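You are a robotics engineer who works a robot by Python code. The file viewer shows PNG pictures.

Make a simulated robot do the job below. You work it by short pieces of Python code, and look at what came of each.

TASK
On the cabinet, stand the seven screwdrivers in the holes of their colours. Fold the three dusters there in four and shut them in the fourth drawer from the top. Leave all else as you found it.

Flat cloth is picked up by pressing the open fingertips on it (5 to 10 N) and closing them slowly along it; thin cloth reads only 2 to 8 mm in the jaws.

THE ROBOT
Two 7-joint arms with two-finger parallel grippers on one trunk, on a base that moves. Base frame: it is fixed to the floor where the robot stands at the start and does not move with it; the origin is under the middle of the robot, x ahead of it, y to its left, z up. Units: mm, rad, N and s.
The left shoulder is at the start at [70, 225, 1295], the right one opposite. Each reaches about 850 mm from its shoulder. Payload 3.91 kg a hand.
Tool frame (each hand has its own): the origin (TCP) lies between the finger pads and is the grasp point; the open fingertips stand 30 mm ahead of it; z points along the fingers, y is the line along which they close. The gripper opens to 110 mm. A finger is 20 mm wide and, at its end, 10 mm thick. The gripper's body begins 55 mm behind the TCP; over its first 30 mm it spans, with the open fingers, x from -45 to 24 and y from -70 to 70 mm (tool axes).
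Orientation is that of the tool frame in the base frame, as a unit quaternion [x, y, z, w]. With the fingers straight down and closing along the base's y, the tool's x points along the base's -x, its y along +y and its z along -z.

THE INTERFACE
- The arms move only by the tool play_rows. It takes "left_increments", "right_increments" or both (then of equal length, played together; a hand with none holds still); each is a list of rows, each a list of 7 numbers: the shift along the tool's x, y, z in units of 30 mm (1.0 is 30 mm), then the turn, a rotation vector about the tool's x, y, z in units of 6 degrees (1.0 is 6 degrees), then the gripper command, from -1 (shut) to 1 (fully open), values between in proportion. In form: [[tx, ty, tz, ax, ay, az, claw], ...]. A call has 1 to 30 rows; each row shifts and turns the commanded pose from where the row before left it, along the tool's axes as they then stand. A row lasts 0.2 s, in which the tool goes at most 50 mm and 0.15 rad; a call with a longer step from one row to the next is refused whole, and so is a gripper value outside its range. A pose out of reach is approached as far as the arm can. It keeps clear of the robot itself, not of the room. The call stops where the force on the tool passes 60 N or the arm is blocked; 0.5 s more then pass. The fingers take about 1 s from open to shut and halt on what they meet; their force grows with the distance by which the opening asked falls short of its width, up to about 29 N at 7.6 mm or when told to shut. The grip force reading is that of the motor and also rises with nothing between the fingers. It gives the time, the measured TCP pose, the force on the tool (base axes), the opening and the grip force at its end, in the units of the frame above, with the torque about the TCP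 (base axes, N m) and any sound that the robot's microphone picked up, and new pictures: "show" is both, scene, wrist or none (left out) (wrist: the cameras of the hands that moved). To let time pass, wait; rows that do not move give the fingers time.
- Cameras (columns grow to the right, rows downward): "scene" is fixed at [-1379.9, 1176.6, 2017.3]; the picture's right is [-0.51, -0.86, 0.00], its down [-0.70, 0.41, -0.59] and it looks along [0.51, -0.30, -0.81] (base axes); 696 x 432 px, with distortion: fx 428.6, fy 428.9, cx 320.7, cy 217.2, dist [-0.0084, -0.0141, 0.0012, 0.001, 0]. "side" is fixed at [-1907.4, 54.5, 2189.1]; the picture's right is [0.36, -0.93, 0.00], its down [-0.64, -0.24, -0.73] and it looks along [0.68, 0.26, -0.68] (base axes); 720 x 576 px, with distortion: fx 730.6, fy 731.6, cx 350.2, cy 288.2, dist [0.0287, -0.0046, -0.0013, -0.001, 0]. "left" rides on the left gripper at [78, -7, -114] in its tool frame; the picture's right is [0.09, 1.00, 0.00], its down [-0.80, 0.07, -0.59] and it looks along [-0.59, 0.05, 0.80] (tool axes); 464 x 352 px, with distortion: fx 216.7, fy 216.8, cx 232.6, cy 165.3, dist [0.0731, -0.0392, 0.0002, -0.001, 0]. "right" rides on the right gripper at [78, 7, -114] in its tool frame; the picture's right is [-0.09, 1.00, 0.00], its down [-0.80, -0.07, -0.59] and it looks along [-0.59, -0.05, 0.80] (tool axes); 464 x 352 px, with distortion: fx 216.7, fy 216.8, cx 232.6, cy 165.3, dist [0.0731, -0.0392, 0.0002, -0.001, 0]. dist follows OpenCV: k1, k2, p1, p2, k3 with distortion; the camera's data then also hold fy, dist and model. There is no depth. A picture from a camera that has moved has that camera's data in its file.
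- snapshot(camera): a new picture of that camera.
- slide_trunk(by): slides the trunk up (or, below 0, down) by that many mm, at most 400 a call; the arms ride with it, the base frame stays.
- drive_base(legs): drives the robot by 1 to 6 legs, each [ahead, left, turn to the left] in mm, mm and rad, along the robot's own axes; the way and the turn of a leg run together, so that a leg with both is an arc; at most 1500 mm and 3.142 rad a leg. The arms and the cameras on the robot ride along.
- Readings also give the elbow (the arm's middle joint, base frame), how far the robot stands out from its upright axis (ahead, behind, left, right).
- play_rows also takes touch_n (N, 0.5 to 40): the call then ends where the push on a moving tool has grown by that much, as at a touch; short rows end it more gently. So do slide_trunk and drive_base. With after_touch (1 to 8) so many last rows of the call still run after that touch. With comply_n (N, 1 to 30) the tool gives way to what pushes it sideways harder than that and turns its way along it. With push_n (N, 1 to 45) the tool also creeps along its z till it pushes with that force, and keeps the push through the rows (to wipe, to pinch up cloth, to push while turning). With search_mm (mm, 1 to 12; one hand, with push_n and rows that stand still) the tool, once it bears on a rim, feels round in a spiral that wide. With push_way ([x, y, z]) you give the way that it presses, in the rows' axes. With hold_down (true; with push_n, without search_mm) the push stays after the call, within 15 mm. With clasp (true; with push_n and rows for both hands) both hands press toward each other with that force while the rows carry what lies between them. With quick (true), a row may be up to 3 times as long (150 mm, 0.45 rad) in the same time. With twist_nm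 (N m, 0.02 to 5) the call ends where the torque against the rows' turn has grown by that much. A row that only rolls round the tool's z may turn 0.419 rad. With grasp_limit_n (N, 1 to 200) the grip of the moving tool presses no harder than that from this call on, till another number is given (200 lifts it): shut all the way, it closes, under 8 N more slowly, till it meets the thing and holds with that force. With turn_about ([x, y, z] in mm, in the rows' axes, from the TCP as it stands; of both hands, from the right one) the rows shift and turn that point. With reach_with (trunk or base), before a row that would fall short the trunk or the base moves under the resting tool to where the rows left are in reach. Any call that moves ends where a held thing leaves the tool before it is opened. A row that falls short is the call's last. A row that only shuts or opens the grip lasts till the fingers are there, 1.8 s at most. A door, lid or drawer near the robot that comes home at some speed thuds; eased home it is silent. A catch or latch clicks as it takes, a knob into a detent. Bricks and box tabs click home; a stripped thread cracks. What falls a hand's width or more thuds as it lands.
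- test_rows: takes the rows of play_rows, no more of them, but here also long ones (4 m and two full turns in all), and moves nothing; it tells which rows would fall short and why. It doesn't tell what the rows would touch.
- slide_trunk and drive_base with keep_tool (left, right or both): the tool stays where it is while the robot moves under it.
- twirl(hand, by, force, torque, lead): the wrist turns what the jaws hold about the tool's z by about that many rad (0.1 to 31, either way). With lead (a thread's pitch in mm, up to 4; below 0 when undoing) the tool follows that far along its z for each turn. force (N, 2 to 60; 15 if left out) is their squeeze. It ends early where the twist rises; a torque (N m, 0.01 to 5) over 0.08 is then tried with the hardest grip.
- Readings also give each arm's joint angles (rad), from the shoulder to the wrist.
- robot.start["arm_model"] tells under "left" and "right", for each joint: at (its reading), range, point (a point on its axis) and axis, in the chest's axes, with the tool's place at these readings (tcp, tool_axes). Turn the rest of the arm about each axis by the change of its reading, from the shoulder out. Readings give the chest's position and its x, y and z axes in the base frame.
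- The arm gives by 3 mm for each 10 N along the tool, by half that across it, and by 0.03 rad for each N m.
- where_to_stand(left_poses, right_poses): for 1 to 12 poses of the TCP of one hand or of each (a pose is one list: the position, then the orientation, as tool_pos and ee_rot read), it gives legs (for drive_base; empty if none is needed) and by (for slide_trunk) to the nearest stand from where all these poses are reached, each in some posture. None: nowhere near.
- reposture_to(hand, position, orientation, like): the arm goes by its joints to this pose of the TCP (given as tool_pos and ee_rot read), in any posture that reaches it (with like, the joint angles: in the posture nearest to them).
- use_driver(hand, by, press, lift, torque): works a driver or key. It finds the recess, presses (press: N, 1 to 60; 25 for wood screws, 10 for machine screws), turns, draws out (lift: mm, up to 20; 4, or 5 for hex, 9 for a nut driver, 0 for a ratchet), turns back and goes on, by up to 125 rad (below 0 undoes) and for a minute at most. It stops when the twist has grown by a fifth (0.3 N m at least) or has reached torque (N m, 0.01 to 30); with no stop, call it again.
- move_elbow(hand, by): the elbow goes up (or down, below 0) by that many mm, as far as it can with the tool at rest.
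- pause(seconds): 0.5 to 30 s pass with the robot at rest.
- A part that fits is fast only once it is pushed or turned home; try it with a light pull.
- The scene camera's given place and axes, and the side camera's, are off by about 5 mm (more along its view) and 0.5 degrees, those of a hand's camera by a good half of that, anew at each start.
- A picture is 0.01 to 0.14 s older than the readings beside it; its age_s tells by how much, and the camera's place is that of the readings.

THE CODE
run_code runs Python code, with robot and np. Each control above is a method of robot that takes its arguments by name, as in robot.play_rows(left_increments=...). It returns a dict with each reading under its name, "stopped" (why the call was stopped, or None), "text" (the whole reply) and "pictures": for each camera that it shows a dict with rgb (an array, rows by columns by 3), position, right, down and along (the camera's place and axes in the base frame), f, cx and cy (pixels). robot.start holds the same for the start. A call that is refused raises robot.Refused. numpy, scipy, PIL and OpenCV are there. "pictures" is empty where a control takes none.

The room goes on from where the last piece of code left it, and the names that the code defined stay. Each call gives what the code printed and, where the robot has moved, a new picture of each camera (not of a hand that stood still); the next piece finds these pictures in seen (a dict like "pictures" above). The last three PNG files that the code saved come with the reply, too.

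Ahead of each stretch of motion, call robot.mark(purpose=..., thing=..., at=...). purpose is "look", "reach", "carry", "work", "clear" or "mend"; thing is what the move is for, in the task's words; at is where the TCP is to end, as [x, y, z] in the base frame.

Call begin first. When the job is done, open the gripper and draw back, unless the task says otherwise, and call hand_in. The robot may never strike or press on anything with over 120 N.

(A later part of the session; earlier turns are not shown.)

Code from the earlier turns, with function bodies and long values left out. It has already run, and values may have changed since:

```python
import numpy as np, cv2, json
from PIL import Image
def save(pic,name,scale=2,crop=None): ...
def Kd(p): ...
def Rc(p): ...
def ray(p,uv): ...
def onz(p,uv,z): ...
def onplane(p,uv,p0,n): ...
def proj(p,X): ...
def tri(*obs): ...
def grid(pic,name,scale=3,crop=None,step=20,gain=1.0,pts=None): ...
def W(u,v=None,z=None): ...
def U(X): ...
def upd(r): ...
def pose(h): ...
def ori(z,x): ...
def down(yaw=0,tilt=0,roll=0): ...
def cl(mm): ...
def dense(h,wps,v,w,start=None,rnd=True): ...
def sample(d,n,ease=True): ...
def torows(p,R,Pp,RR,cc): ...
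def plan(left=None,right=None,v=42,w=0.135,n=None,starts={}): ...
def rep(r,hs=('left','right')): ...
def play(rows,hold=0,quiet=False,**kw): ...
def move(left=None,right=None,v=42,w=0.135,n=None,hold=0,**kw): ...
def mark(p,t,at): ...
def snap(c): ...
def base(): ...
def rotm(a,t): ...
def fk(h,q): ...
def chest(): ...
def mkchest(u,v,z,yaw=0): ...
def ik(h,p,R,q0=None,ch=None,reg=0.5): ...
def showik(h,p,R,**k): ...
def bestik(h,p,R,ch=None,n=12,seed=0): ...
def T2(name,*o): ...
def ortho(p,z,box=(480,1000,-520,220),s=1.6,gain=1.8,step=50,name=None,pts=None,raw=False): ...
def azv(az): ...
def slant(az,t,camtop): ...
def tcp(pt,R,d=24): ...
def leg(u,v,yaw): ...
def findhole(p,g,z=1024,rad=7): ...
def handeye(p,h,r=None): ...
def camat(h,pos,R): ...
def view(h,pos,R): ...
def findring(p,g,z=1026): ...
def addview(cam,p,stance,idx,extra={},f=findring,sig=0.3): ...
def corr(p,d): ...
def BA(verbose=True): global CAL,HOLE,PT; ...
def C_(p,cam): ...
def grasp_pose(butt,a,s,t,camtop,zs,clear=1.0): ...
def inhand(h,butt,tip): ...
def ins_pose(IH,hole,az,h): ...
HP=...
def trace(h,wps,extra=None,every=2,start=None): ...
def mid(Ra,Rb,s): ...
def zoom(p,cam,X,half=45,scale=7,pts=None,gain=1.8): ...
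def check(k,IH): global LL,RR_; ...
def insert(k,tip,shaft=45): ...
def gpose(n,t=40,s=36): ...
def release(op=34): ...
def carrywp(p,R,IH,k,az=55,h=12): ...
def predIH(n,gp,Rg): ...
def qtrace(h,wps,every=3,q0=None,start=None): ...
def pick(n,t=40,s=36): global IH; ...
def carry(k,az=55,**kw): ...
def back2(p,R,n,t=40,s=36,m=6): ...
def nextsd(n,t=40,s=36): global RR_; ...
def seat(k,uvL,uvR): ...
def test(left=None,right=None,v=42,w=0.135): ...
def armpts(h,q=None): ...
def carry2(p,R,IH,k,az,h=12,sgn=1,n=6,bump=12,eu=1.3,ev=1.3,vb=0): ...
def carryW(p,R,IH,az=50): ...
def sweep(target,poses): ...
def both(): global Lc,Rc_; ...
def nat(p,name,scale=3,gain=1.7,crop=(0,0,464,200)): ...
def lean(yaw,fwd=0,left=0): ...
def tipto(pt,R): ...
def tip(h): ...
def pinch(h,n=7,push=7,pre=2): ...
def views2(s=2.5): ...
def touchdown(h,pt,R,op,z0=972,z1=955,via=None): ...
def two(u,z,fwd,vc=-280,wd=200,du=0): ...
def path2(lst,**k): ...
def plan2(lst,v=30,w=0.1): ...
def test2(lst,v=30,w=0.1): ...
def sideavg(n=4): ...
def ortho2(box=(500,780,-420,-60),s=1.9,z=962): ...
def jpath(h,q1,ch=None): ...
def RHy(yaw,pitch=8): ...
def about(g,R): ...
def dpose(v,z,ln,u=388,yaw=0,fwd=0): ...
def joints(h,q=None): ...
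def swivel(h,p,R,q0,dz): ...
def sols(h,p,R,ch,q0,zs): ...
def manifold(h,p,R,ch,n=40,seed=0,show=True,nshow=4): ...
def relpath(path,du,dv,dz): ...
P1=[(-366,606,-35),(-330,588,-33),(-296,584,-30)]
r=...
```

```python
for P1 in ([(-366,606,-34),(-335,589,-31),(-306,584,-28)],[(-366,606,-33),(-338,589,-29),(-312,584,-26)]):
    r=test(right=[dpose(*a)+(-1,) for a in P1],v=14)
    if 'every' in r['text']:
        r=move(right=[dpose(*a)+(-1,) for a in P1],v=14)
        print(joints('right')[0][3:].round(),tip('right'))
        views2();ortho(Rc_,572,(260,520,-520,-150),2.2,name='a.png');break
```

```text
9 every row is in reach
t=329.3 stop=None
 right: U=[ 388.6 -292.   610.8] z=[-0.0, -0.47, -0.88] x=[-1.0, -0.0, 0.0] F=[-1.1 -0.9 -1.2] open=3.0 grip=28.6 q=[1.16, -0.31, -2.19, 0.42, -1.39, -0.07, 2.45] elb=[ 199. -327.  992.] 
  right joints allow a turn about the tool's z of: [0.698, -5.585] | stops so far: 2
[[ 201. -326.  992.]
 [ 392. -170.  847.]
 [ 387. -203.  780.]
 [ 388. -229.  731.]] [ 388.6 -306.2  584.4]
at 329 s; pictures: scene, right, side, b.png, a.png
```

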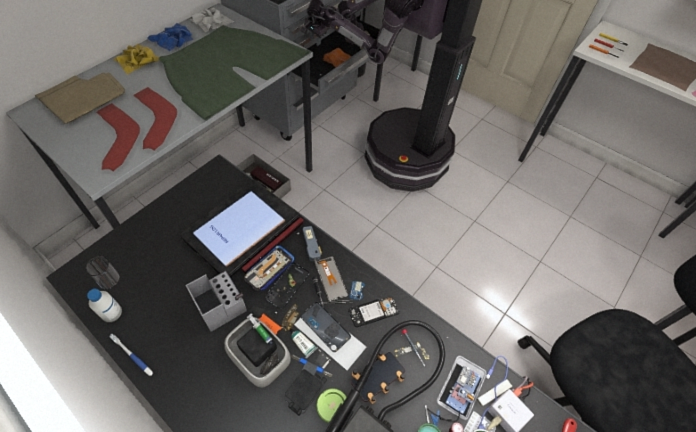

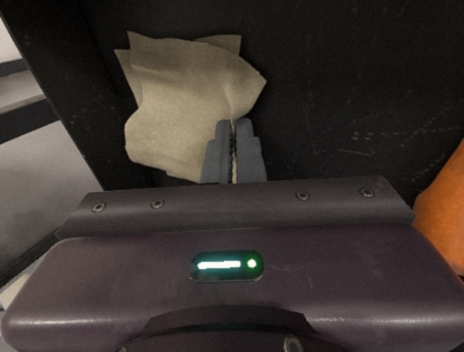

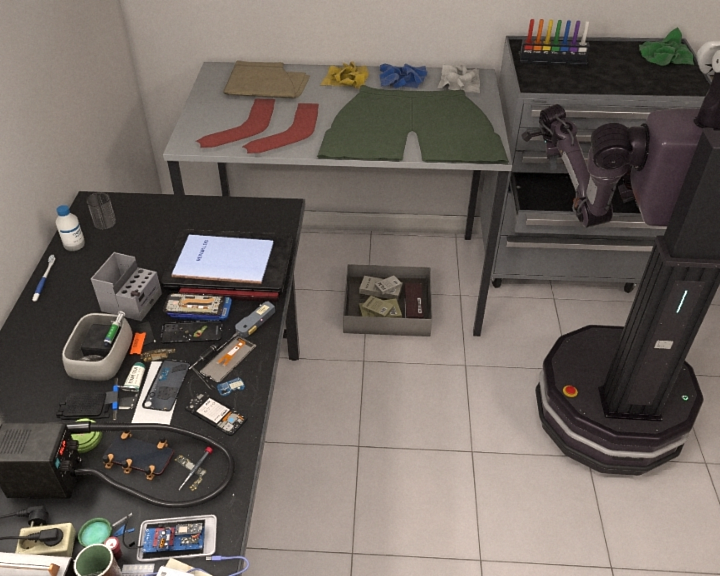

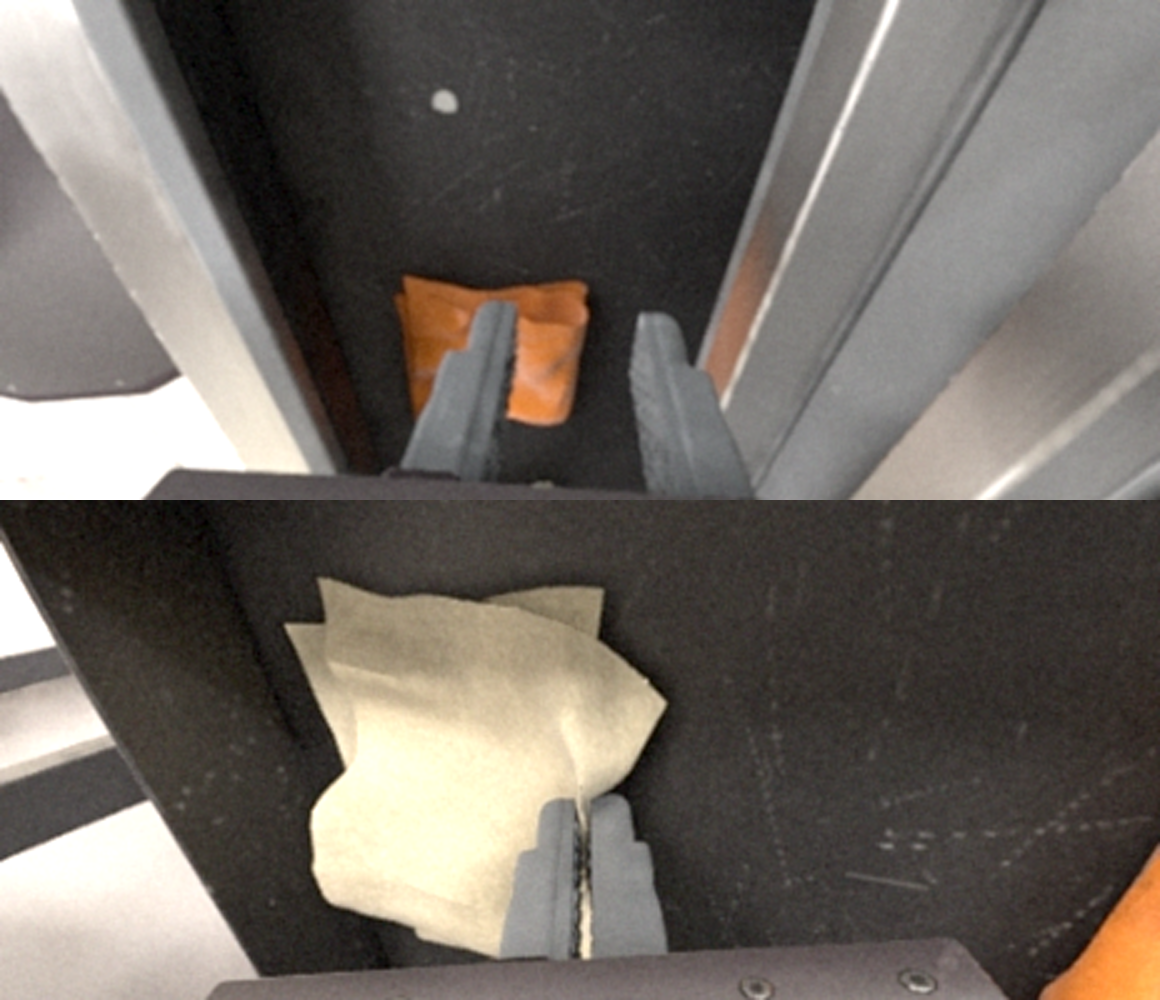

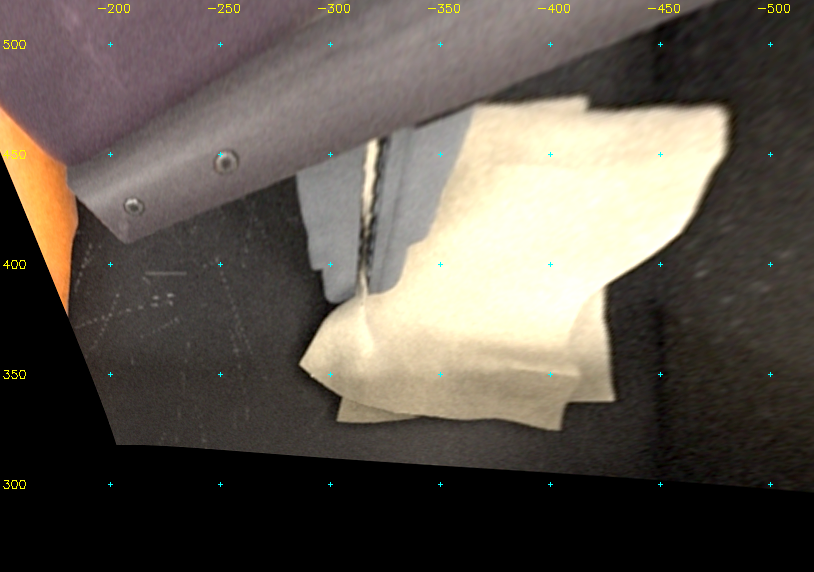

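```python
p,R=pose('right')
wps=[(p,R,cl(18)),(p+R.apply([0,0,-34]),R,cl(18),8),dpose(-300,690,-18)+(cl(30),20)]
r=test(right=wps[1:],v=20)
if 'every' in r['text']:
    mark('clear','beige duster',wps[-1][0])
    r=play({'right_increments':[[0,0,0,0,0,0,cl(18)]]*2},quiet=True)
    r=move(right=wps[1:],v=20)
    print(joints('right')[0][3:].round(),tip('right'))
    views2();ortho(Rc_,575,(260,520,-520,-150),2.2,name='a.png',gain=1.3);
```

```text
10 every row is in reach
t=333.4 stop=None
 right: U=[ 387.1 -291.5  717.8] z=[-0.0, -0.3, -0.95] x=[-1.0, 0.0, 0.0] F=[-0.4  1.7  0.7] open=30.0 grip=0.0 q=[1.53, 0.05, -2.04, 1.17, -1.4, 0.01, 2.7] elb=[ 245. -431. 1093.] 
  right joints allow a turn about the tool's z of: [0.349, -5.934] | stops so far: 2
[[ 247. -431. 1092.]
 [ 385. -211.  972.]
 [ 386. -234.  901.]
 [ 386. -251.  848.]] [ 387.  -300.6  689.2]
at 333 s; pictures: scene, right, side, b.png, a.png
```

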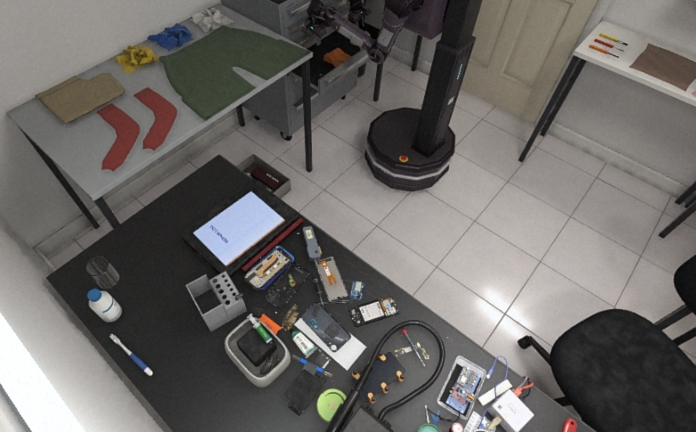

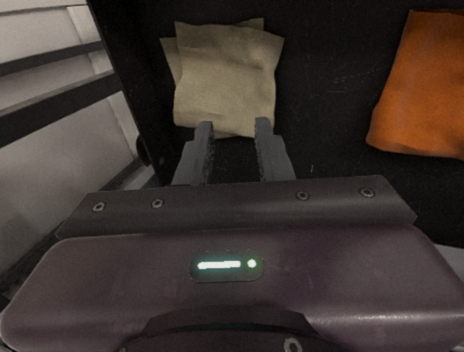

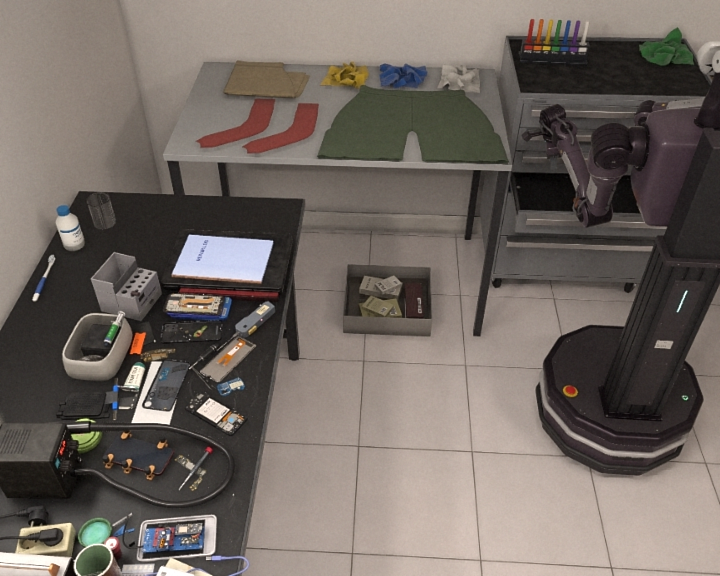

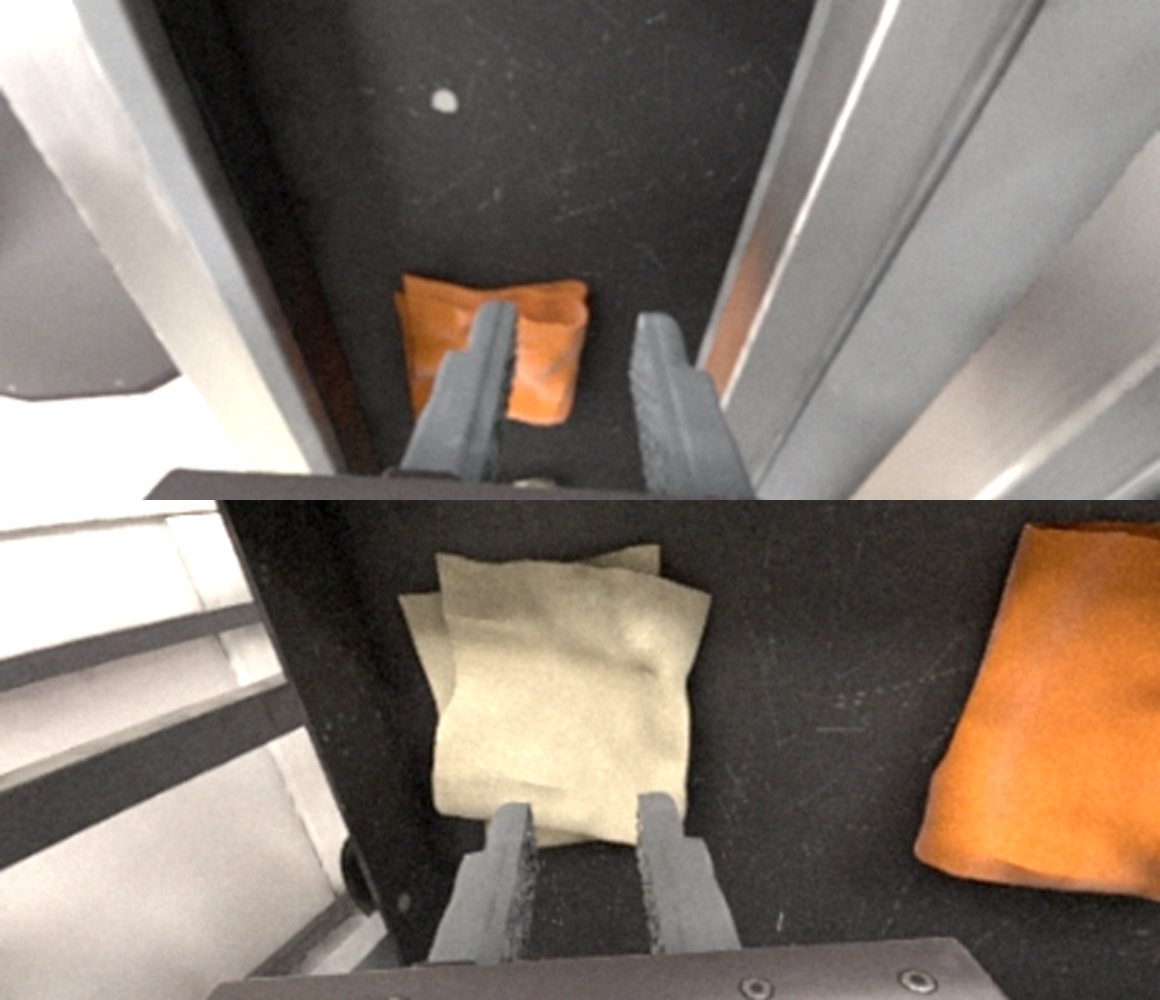

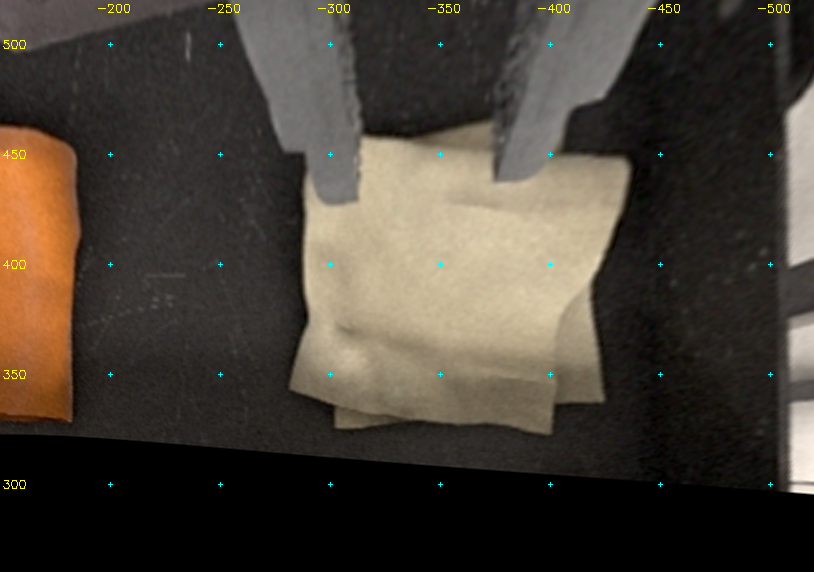

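```python
THING='green duster'
p=sideavg(6);ortho(p,965,(600,1000,-540,-200),2.2,name='a.png',gain=2.2);grid(p,'c.png',8,(620,10,720,90),step=10,gain=1.8)
for h in('left','right'):
    pp,R=pose(h);X=U(R.apply(HP)+pp);print(h,X.max(0),X.min(0))
```

```text
left [457.1 181.9 988.5] [310.9  23.1 753.3]
right [ 432.4 -191.2  912.6] [ 287.2 -341.7  683.2]
at 333 s; pictures: a.png, c.png
```

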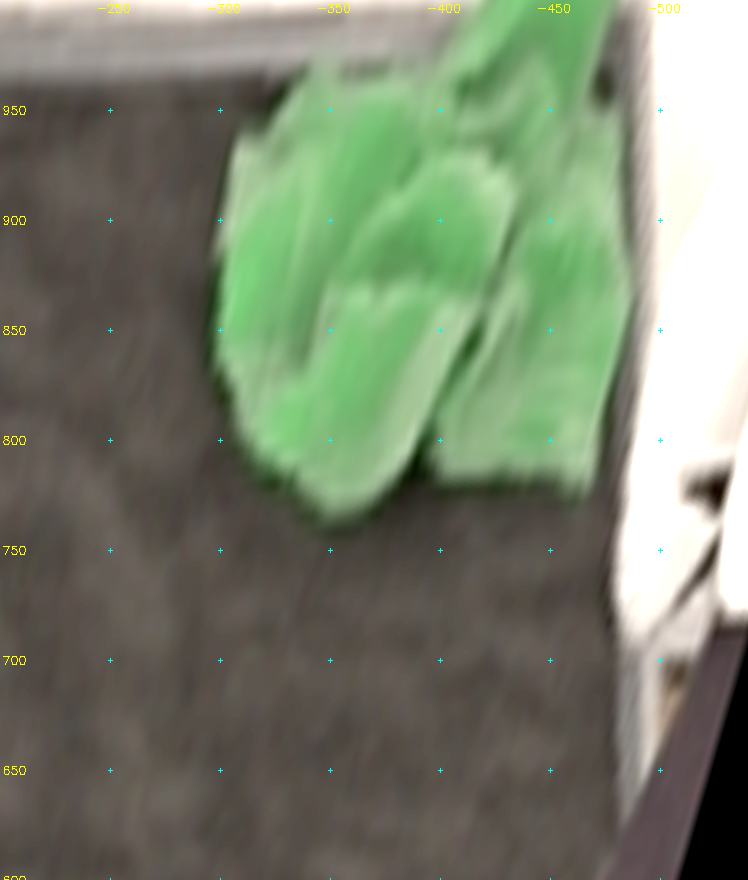

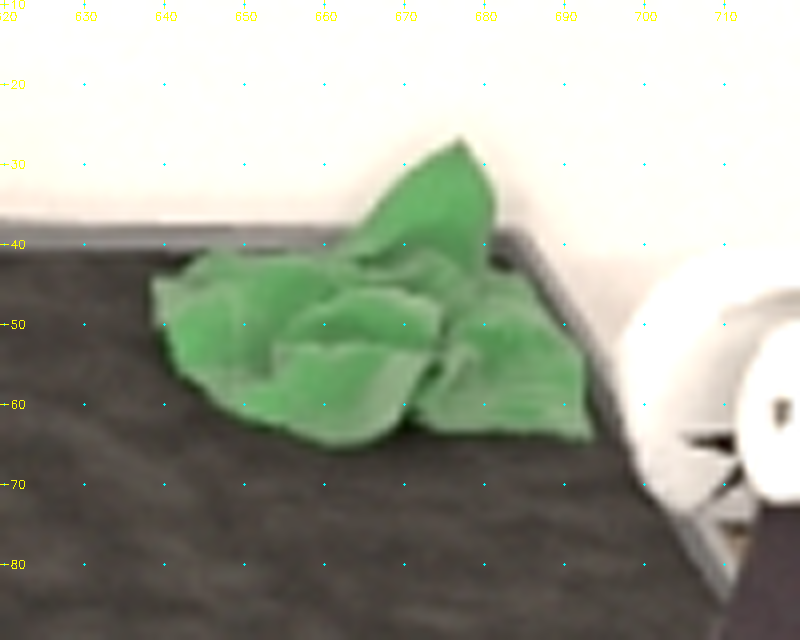

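```python
mark('reach','green duster',tipto((795,-437,962),lean(90)))
r=upd(robot.slide_trunk(by=330));rep(r)
Rr2=lean(90,6);Rl=lean(-90,6)
Rw=[(tipto((400,-352,1065),Rr2),Rr2,cl(32))]
L=[(tipto((360,-35,1065),Rl),Rl,cl(32))]
r=test(left=L,right=Rw,v=30)
views2()
```

```text
t=337.8 stop=None
 left: U=[ 398.7   54.9 1117.7] z=[0.2, -0.21, -0.96] x=[0.05, 0.98, -0.21] F=[-0.5  0.4 -1.8] open=33.4 grip=0.0 q=[0.26, -0.13, 0.26, 1.82, 0.2, -1.89, -2.01] elb=[  43.  -17. 1162.]
 right: U=[ 388.1 -291.4 1047.3] z=[-0.0, -0.3, -0.95] x=[-1.0, 0.0, 0.0] F=[-1.3  1.6 -0.1] open=30.0 grip=0.1 q=[1.53, 0.05, -2.04, 1.17, -1.39, 0.01, 2.7] elb=[ 245. -430. 1424.] 
  stops so far: 2
13 every row is in reach
at 338 s; pictures: scene, right, left, side, b.png
```

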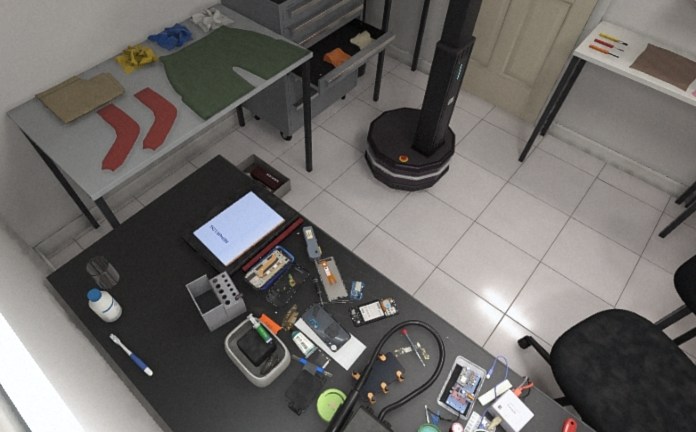

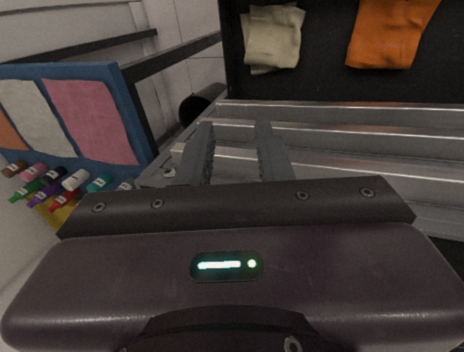

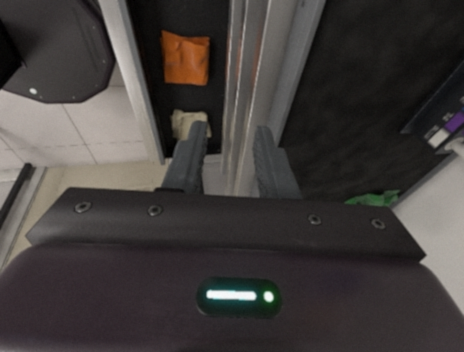

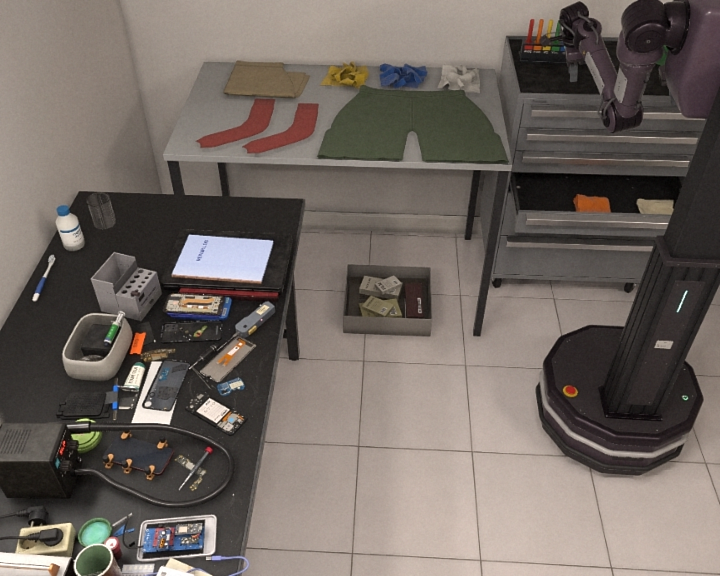

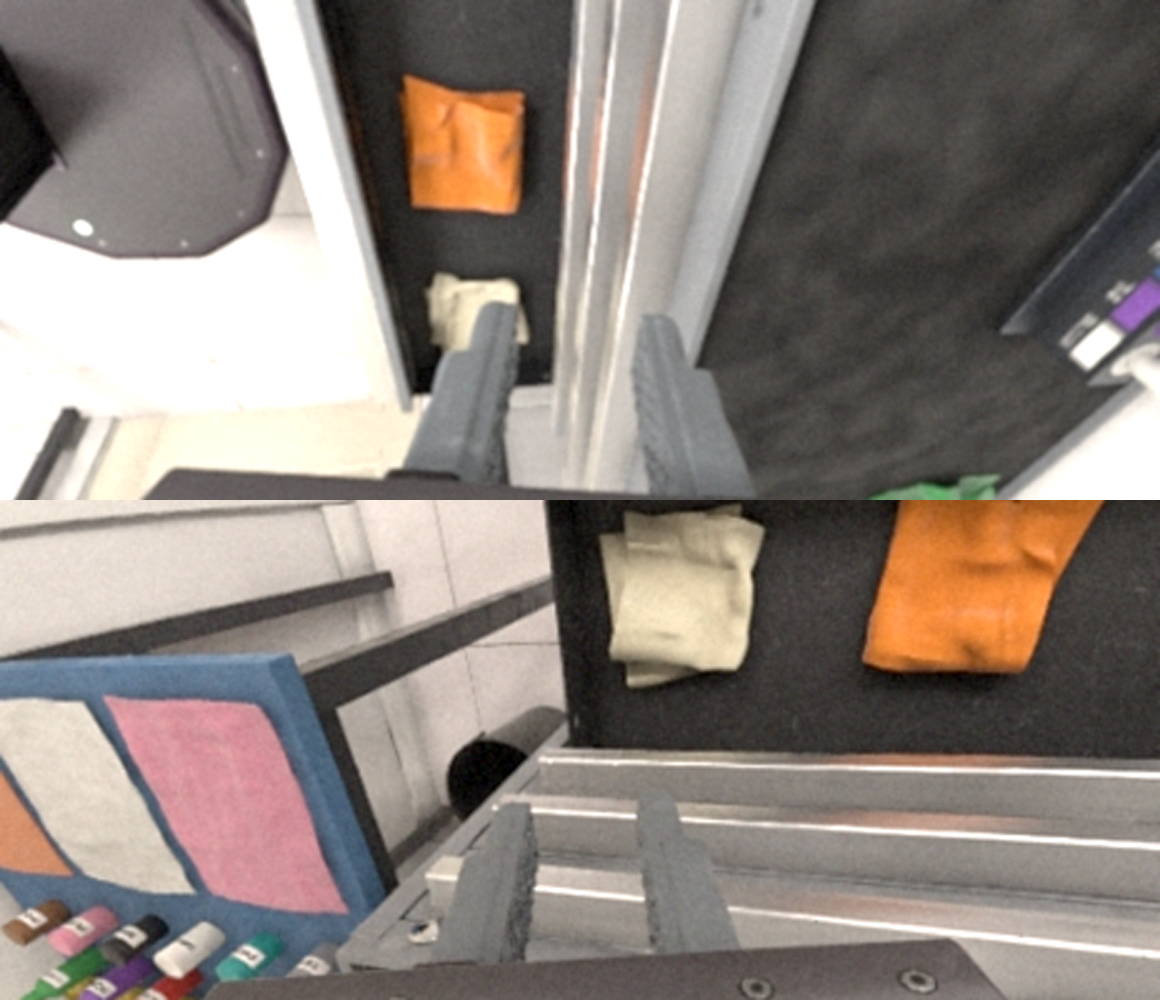

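```python
R=lean(90)
bu,bv=base()[0]
du,dv=176-bu,-290-bv
r=test(right=[(tipto((730-du,-425-dv,1065),lean(60)),lean(60),cl(32)),(tipto((795-du,-437-dv,1000),R),R,cl(32)),(tipto((797-du,-437-dv,957),R),R,cl(32))],v=30)
if 'every' in r['text']:
    r=upd(robot.drive_base(legs=[leg(176,-290,0)]));rep(r);print(base())
    views2()
```

```text
15 every row is in reach
t=341.0 stop=None
 left: U=[ 699.3  -22.8 1117.6] z=[0.2, -0.21, -0.96] x=[0.04, 0.98, -0.21] F=[ 1.1 -0.8 -1.8] open=33.4 grip=0.0 q=[0.26, -0.13, 0.26, 1.82, 0.2, -1.89, -2.01] elb=[ 343.  -98. 1162.]
 right: U=[ 690.9 -369.8 1047.2] z=[-0.0, -0.3, -0.95] x=[-1.0, -0.01, 0.0] F=[-1.   1.8  1.8] open=30.0 grip=0.1 q=[1.53, 0.05, -2.04, 1.17, -1.4, 0.01, 2.7] elb=[ 547. -510. 1424.] 
  stops so far: 2
(array([ 176.9, -288.4]), np.float64(-0.15504082315379972))
at 341 s; pictures: scene, right, left, side, b.png
```

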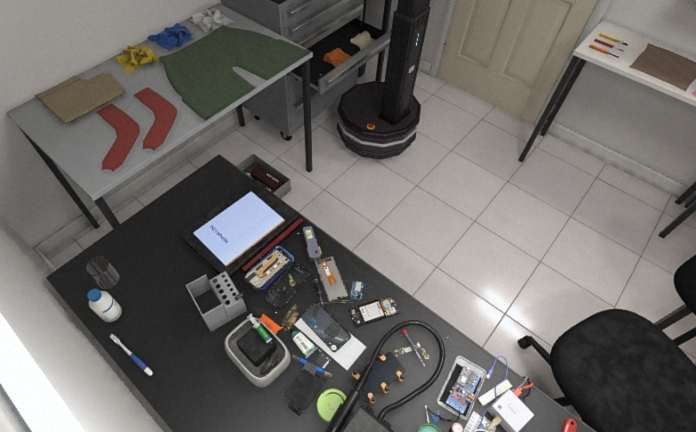

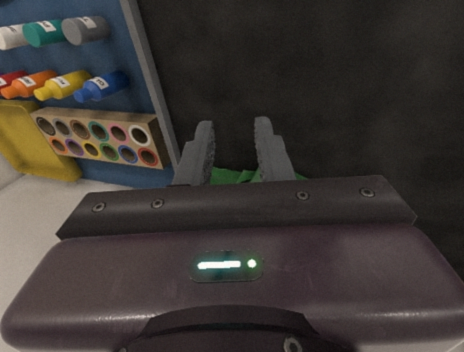

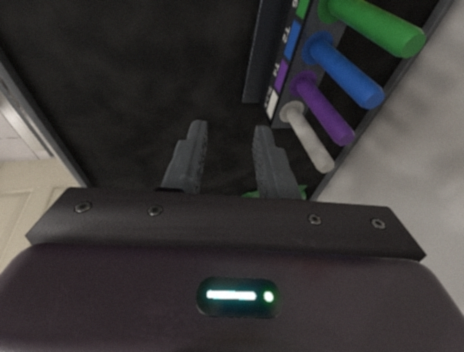

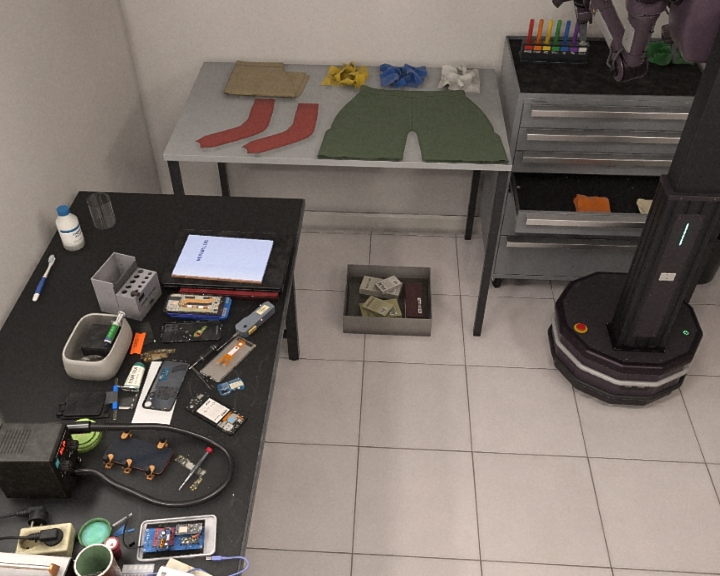

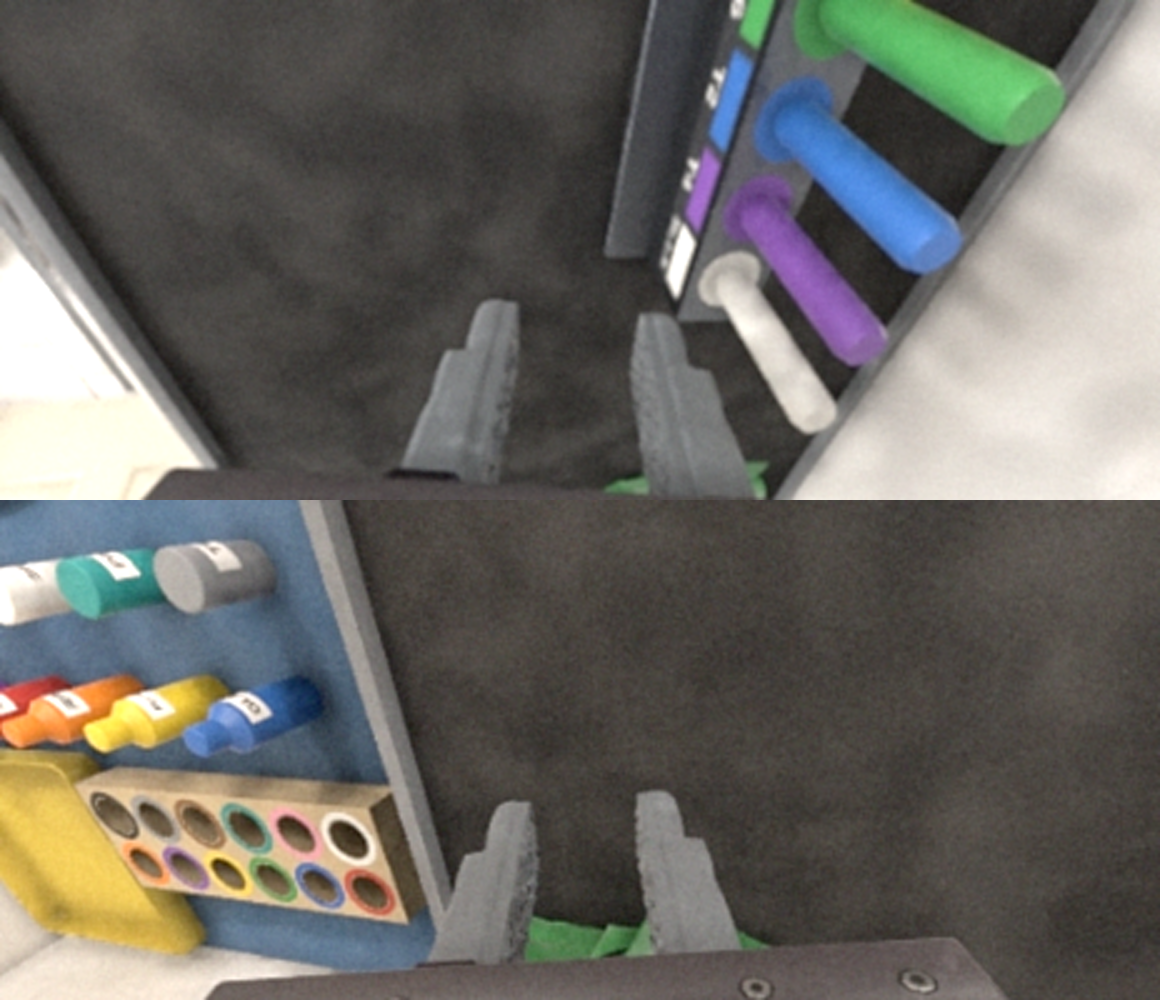

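```python
R=lean(90);Rl=lean(-90,4)
Rw=[(tipto((730,-410,1055),lean(50,0,-8)),lean(50,0,-8),cl(32)),(tipto((780,-430,1050),R),R,cl(32))]
L=[(tipto((670,-115,1065),Rl),Rl,cl(32))]
r=test(left=L,right=Rw,v=30)
if 'every' in r['text']:
    r=move(left=L,right=Rw,v=30)
    views2();Image.fromarray(np.hstack([ortho(Lc,962,(700,980,-500,-260),2.5,gain=2.2),ortho(Rc_,962,(700,980,-500,-260),2.5,gain=2.2)])).save('a.png')
```

```text
13 every row is in reach
t=344.1 stop=None
 left: U=[ 666.9 -115.7 1095.5] z=[0.07, -0.0, -1.0] x=[-0.0, 1.0, -0.0] F=[0.3 0.4 0. ] open=33.4 grip=0.1 q=[0.18, 0.05, -0.22, 1.84, 0.21, -1.94, -1.56] elb=[ 321.  -52. 1153.]
 right: U=[ 779.8 -430.4 1081.3] z=[-0.0, 0.0, -1.0] x=[0.0, -1.0, -0.0] F=[-1.2  1.2  0.3] open=30.0 grip=0.0 q=[1.67, 0.23, -2.2, 1.06, -1.07, 0.37, 0.89] elb=[ 543. -567. 1463.] 
  left joints allow a turn about the tool's z of: [1.745, -0.873] | right joints allow a turn about the tool's z of: [2.443, -4.014] | stops so far: 2
at 344 s; pictures: scene, right, left, side, b.png, a.png
```

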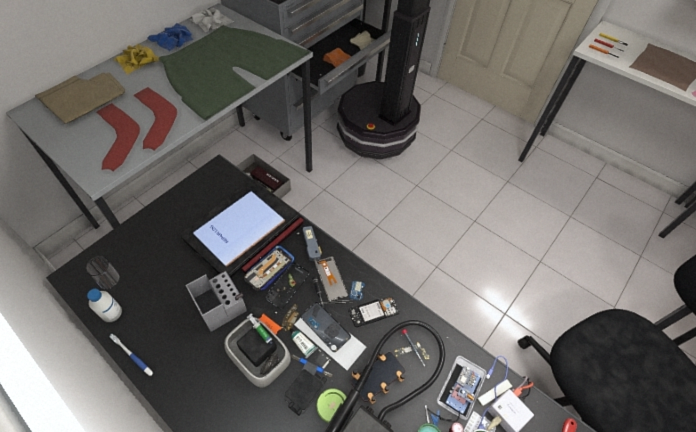

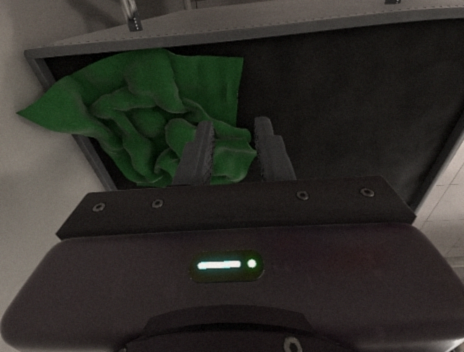

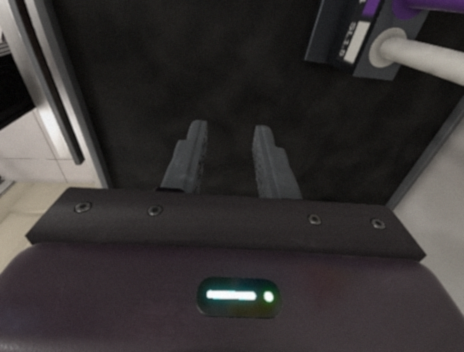

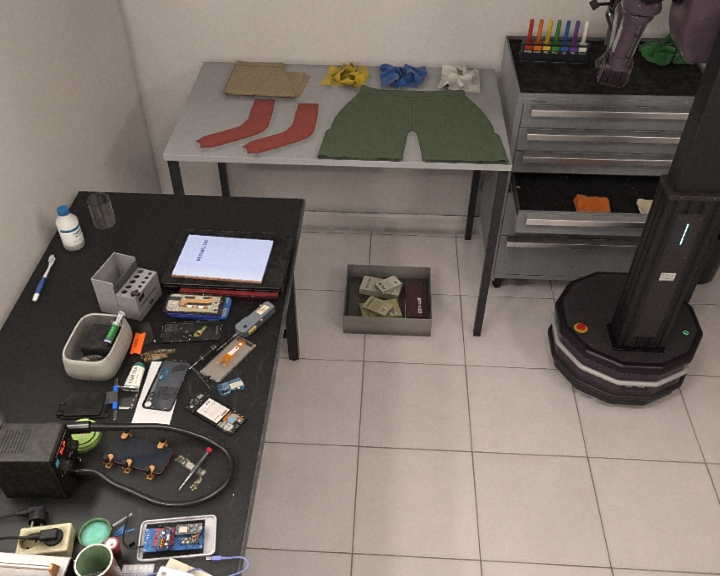

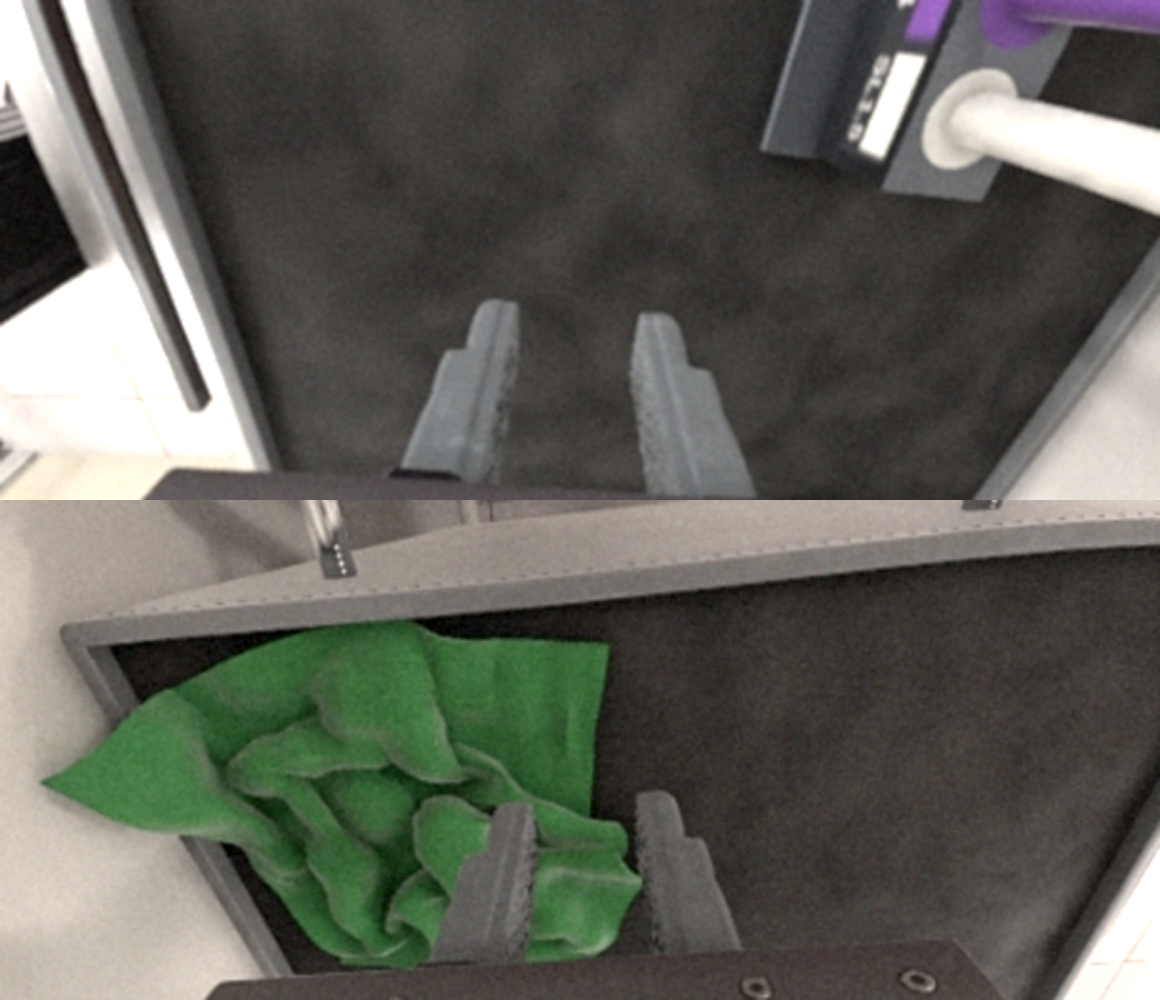

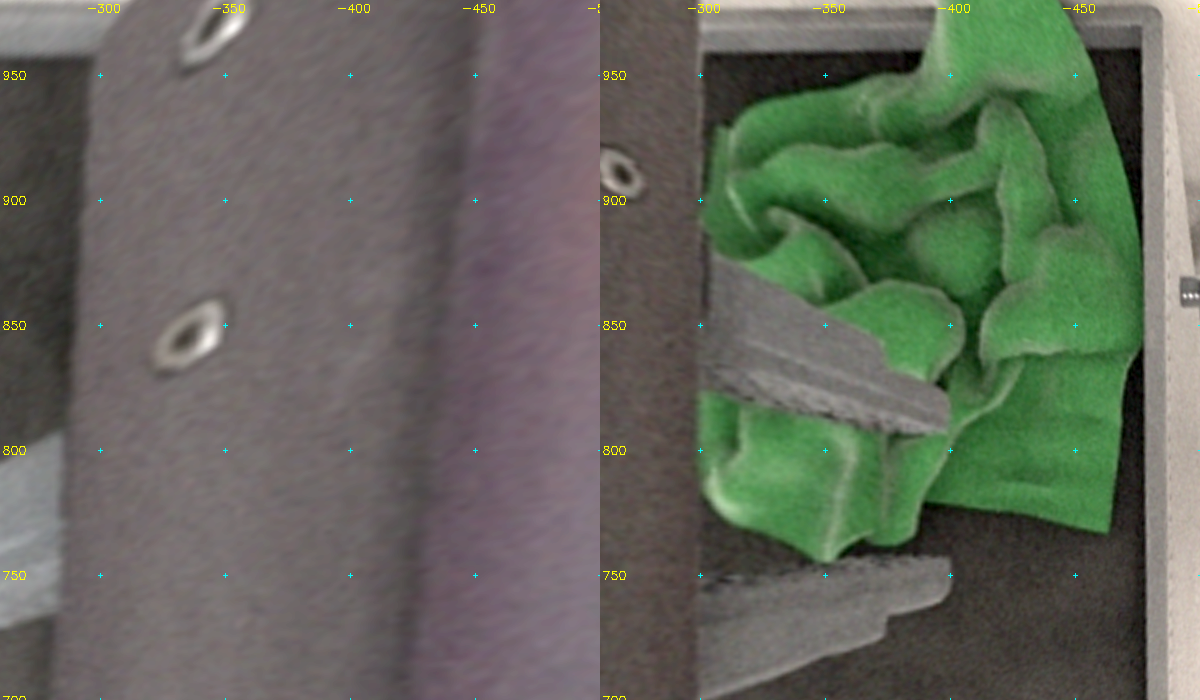

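```python
R=lean(83)
r=test(right=[(tipto((797,-448,1000),R),R,cl(32)),(tipto((800,-450,957),R),R,cl(32))])
r=touchdown('right',(800,-450),R,32,z0=972,via=[(tipto((795,-447,1000),R),R,cl(32))])
views2();ortho(Rc_,962,(720,880,-500,-360),4,gain=2.2,name='a.png',step=20);
```

```text
3 every row is in reach
touch [ 800.9 -449.6  962.1] True [-2.1, 0.5, 0.8]
at 348 s; pictures: scene, right, side, b.png, a.png
```

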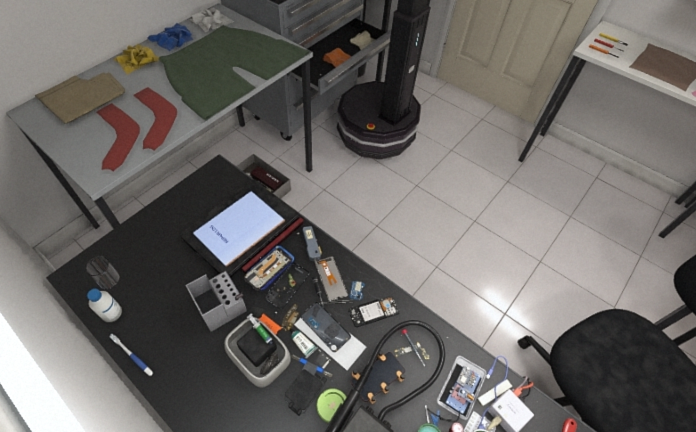

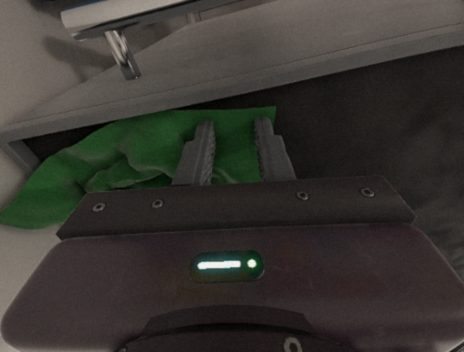

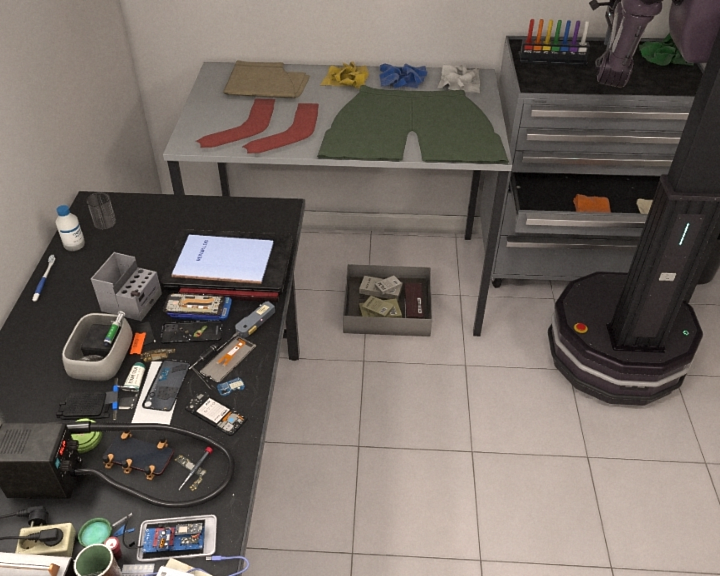

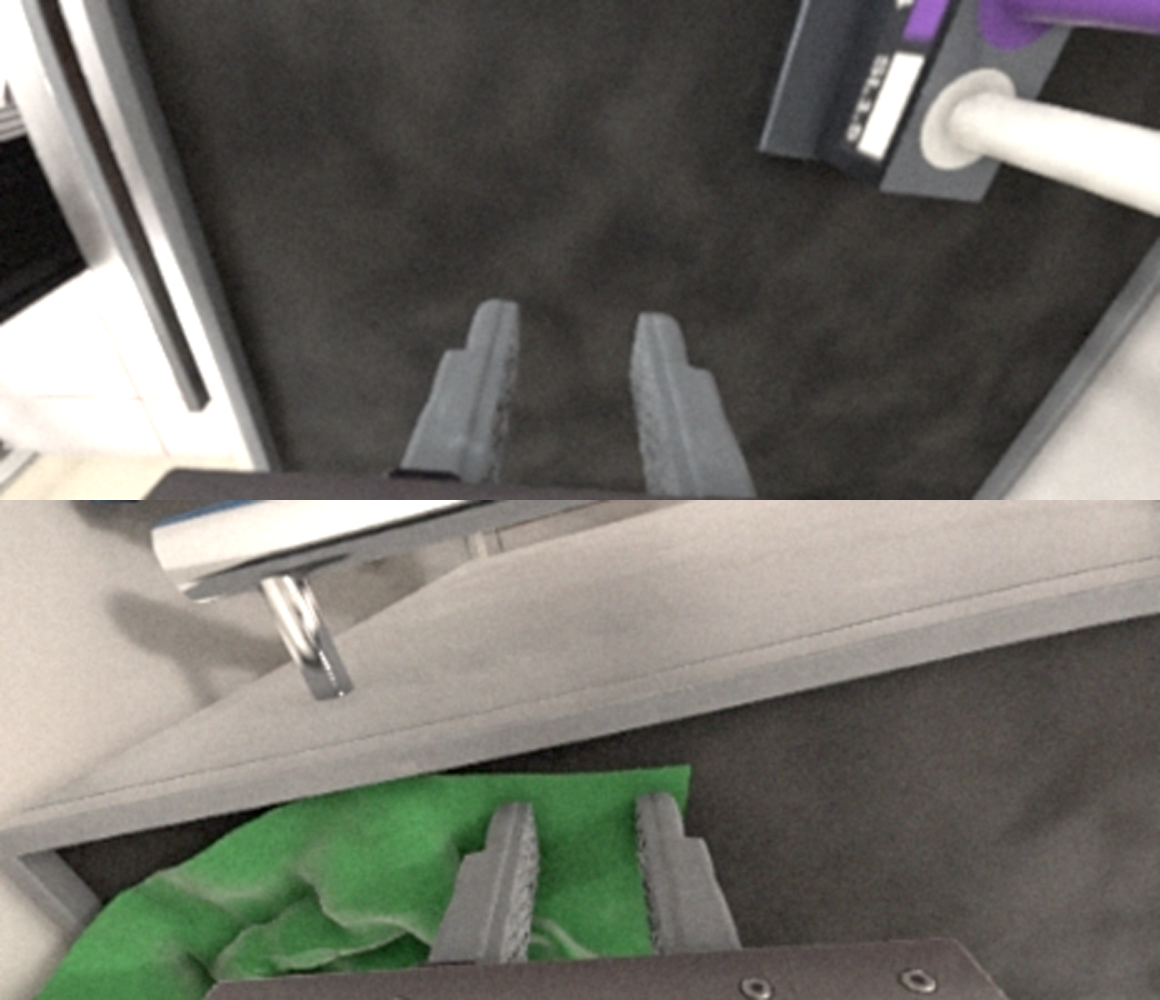

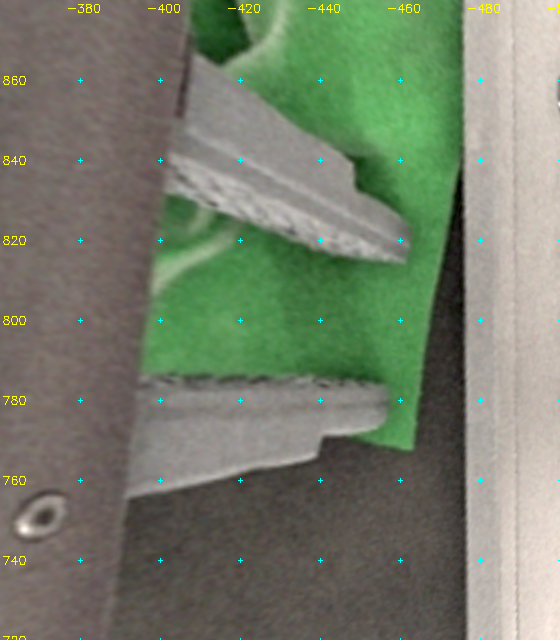

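```python
mark('work','green duster',pose('right')[0])
r=pinch('right',n=6)
r=play({'right_increments':[[0,0,-0.05,0,0,0,-1],[0,0,-0.05,0,0,0,-1]]},quiet=True);print(r['right_opening'],r['right_grip_force'])
R=lean(83);R2=lean(95)
wps=[(tipto((785,-451,980),R),R,-1,8),(tipto((690,-470,986),lean(88)),lean(88),-1,16),(tipto((610,-515,990),R2),R2,-1,16)]
if r['right_opening']>1.2 and 'every' in test(right=wps)['text']:
    mark('work','green duster',wps[-1][0])
    r=move(right=wps)
    views2();ortho2((540,940,-560,-200),1.7)
```

```text
t=355.3 stop=None
 right: U=[ 800.4 -449.6  991.7] z=[0.0, -0.0, -1.0] x=[-0.13, -0.99, 0.0] F=[-0.1 -0.3  7.3] open=4.6 grip=3.5 q=[1.41, 0.09, -2.22, 0.63, -1.01, 0.4, 0.83] elb=[ 542. -525. 1384.] 
  right joints allow a turn about the tool's z of: [2.793, -4.014] | stops so far: 2
[ 800.5 -449.6  961.7]
2.3 29.1
16 every row is in reach
t=360.4 stop=None
 right: U=[ 610.4 -515.3 1019.4] z=[0.0, 0.0, -1.0] x=[0.09, -1.0, -0.0] F=[-1.1  0.5 -0.1] open=2.3 grip=28.8 q=[1.59, 0.8, -2.14, 1.79, -1.02, -0.11, 0.87] elb=[ 469. -716. 1436.] 
  right joints allow a turn about the tool's z of: [2.269, -4.014] | stops so far: 2
at 360 s; pictures: scene, right, side, b.png, a.png
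```

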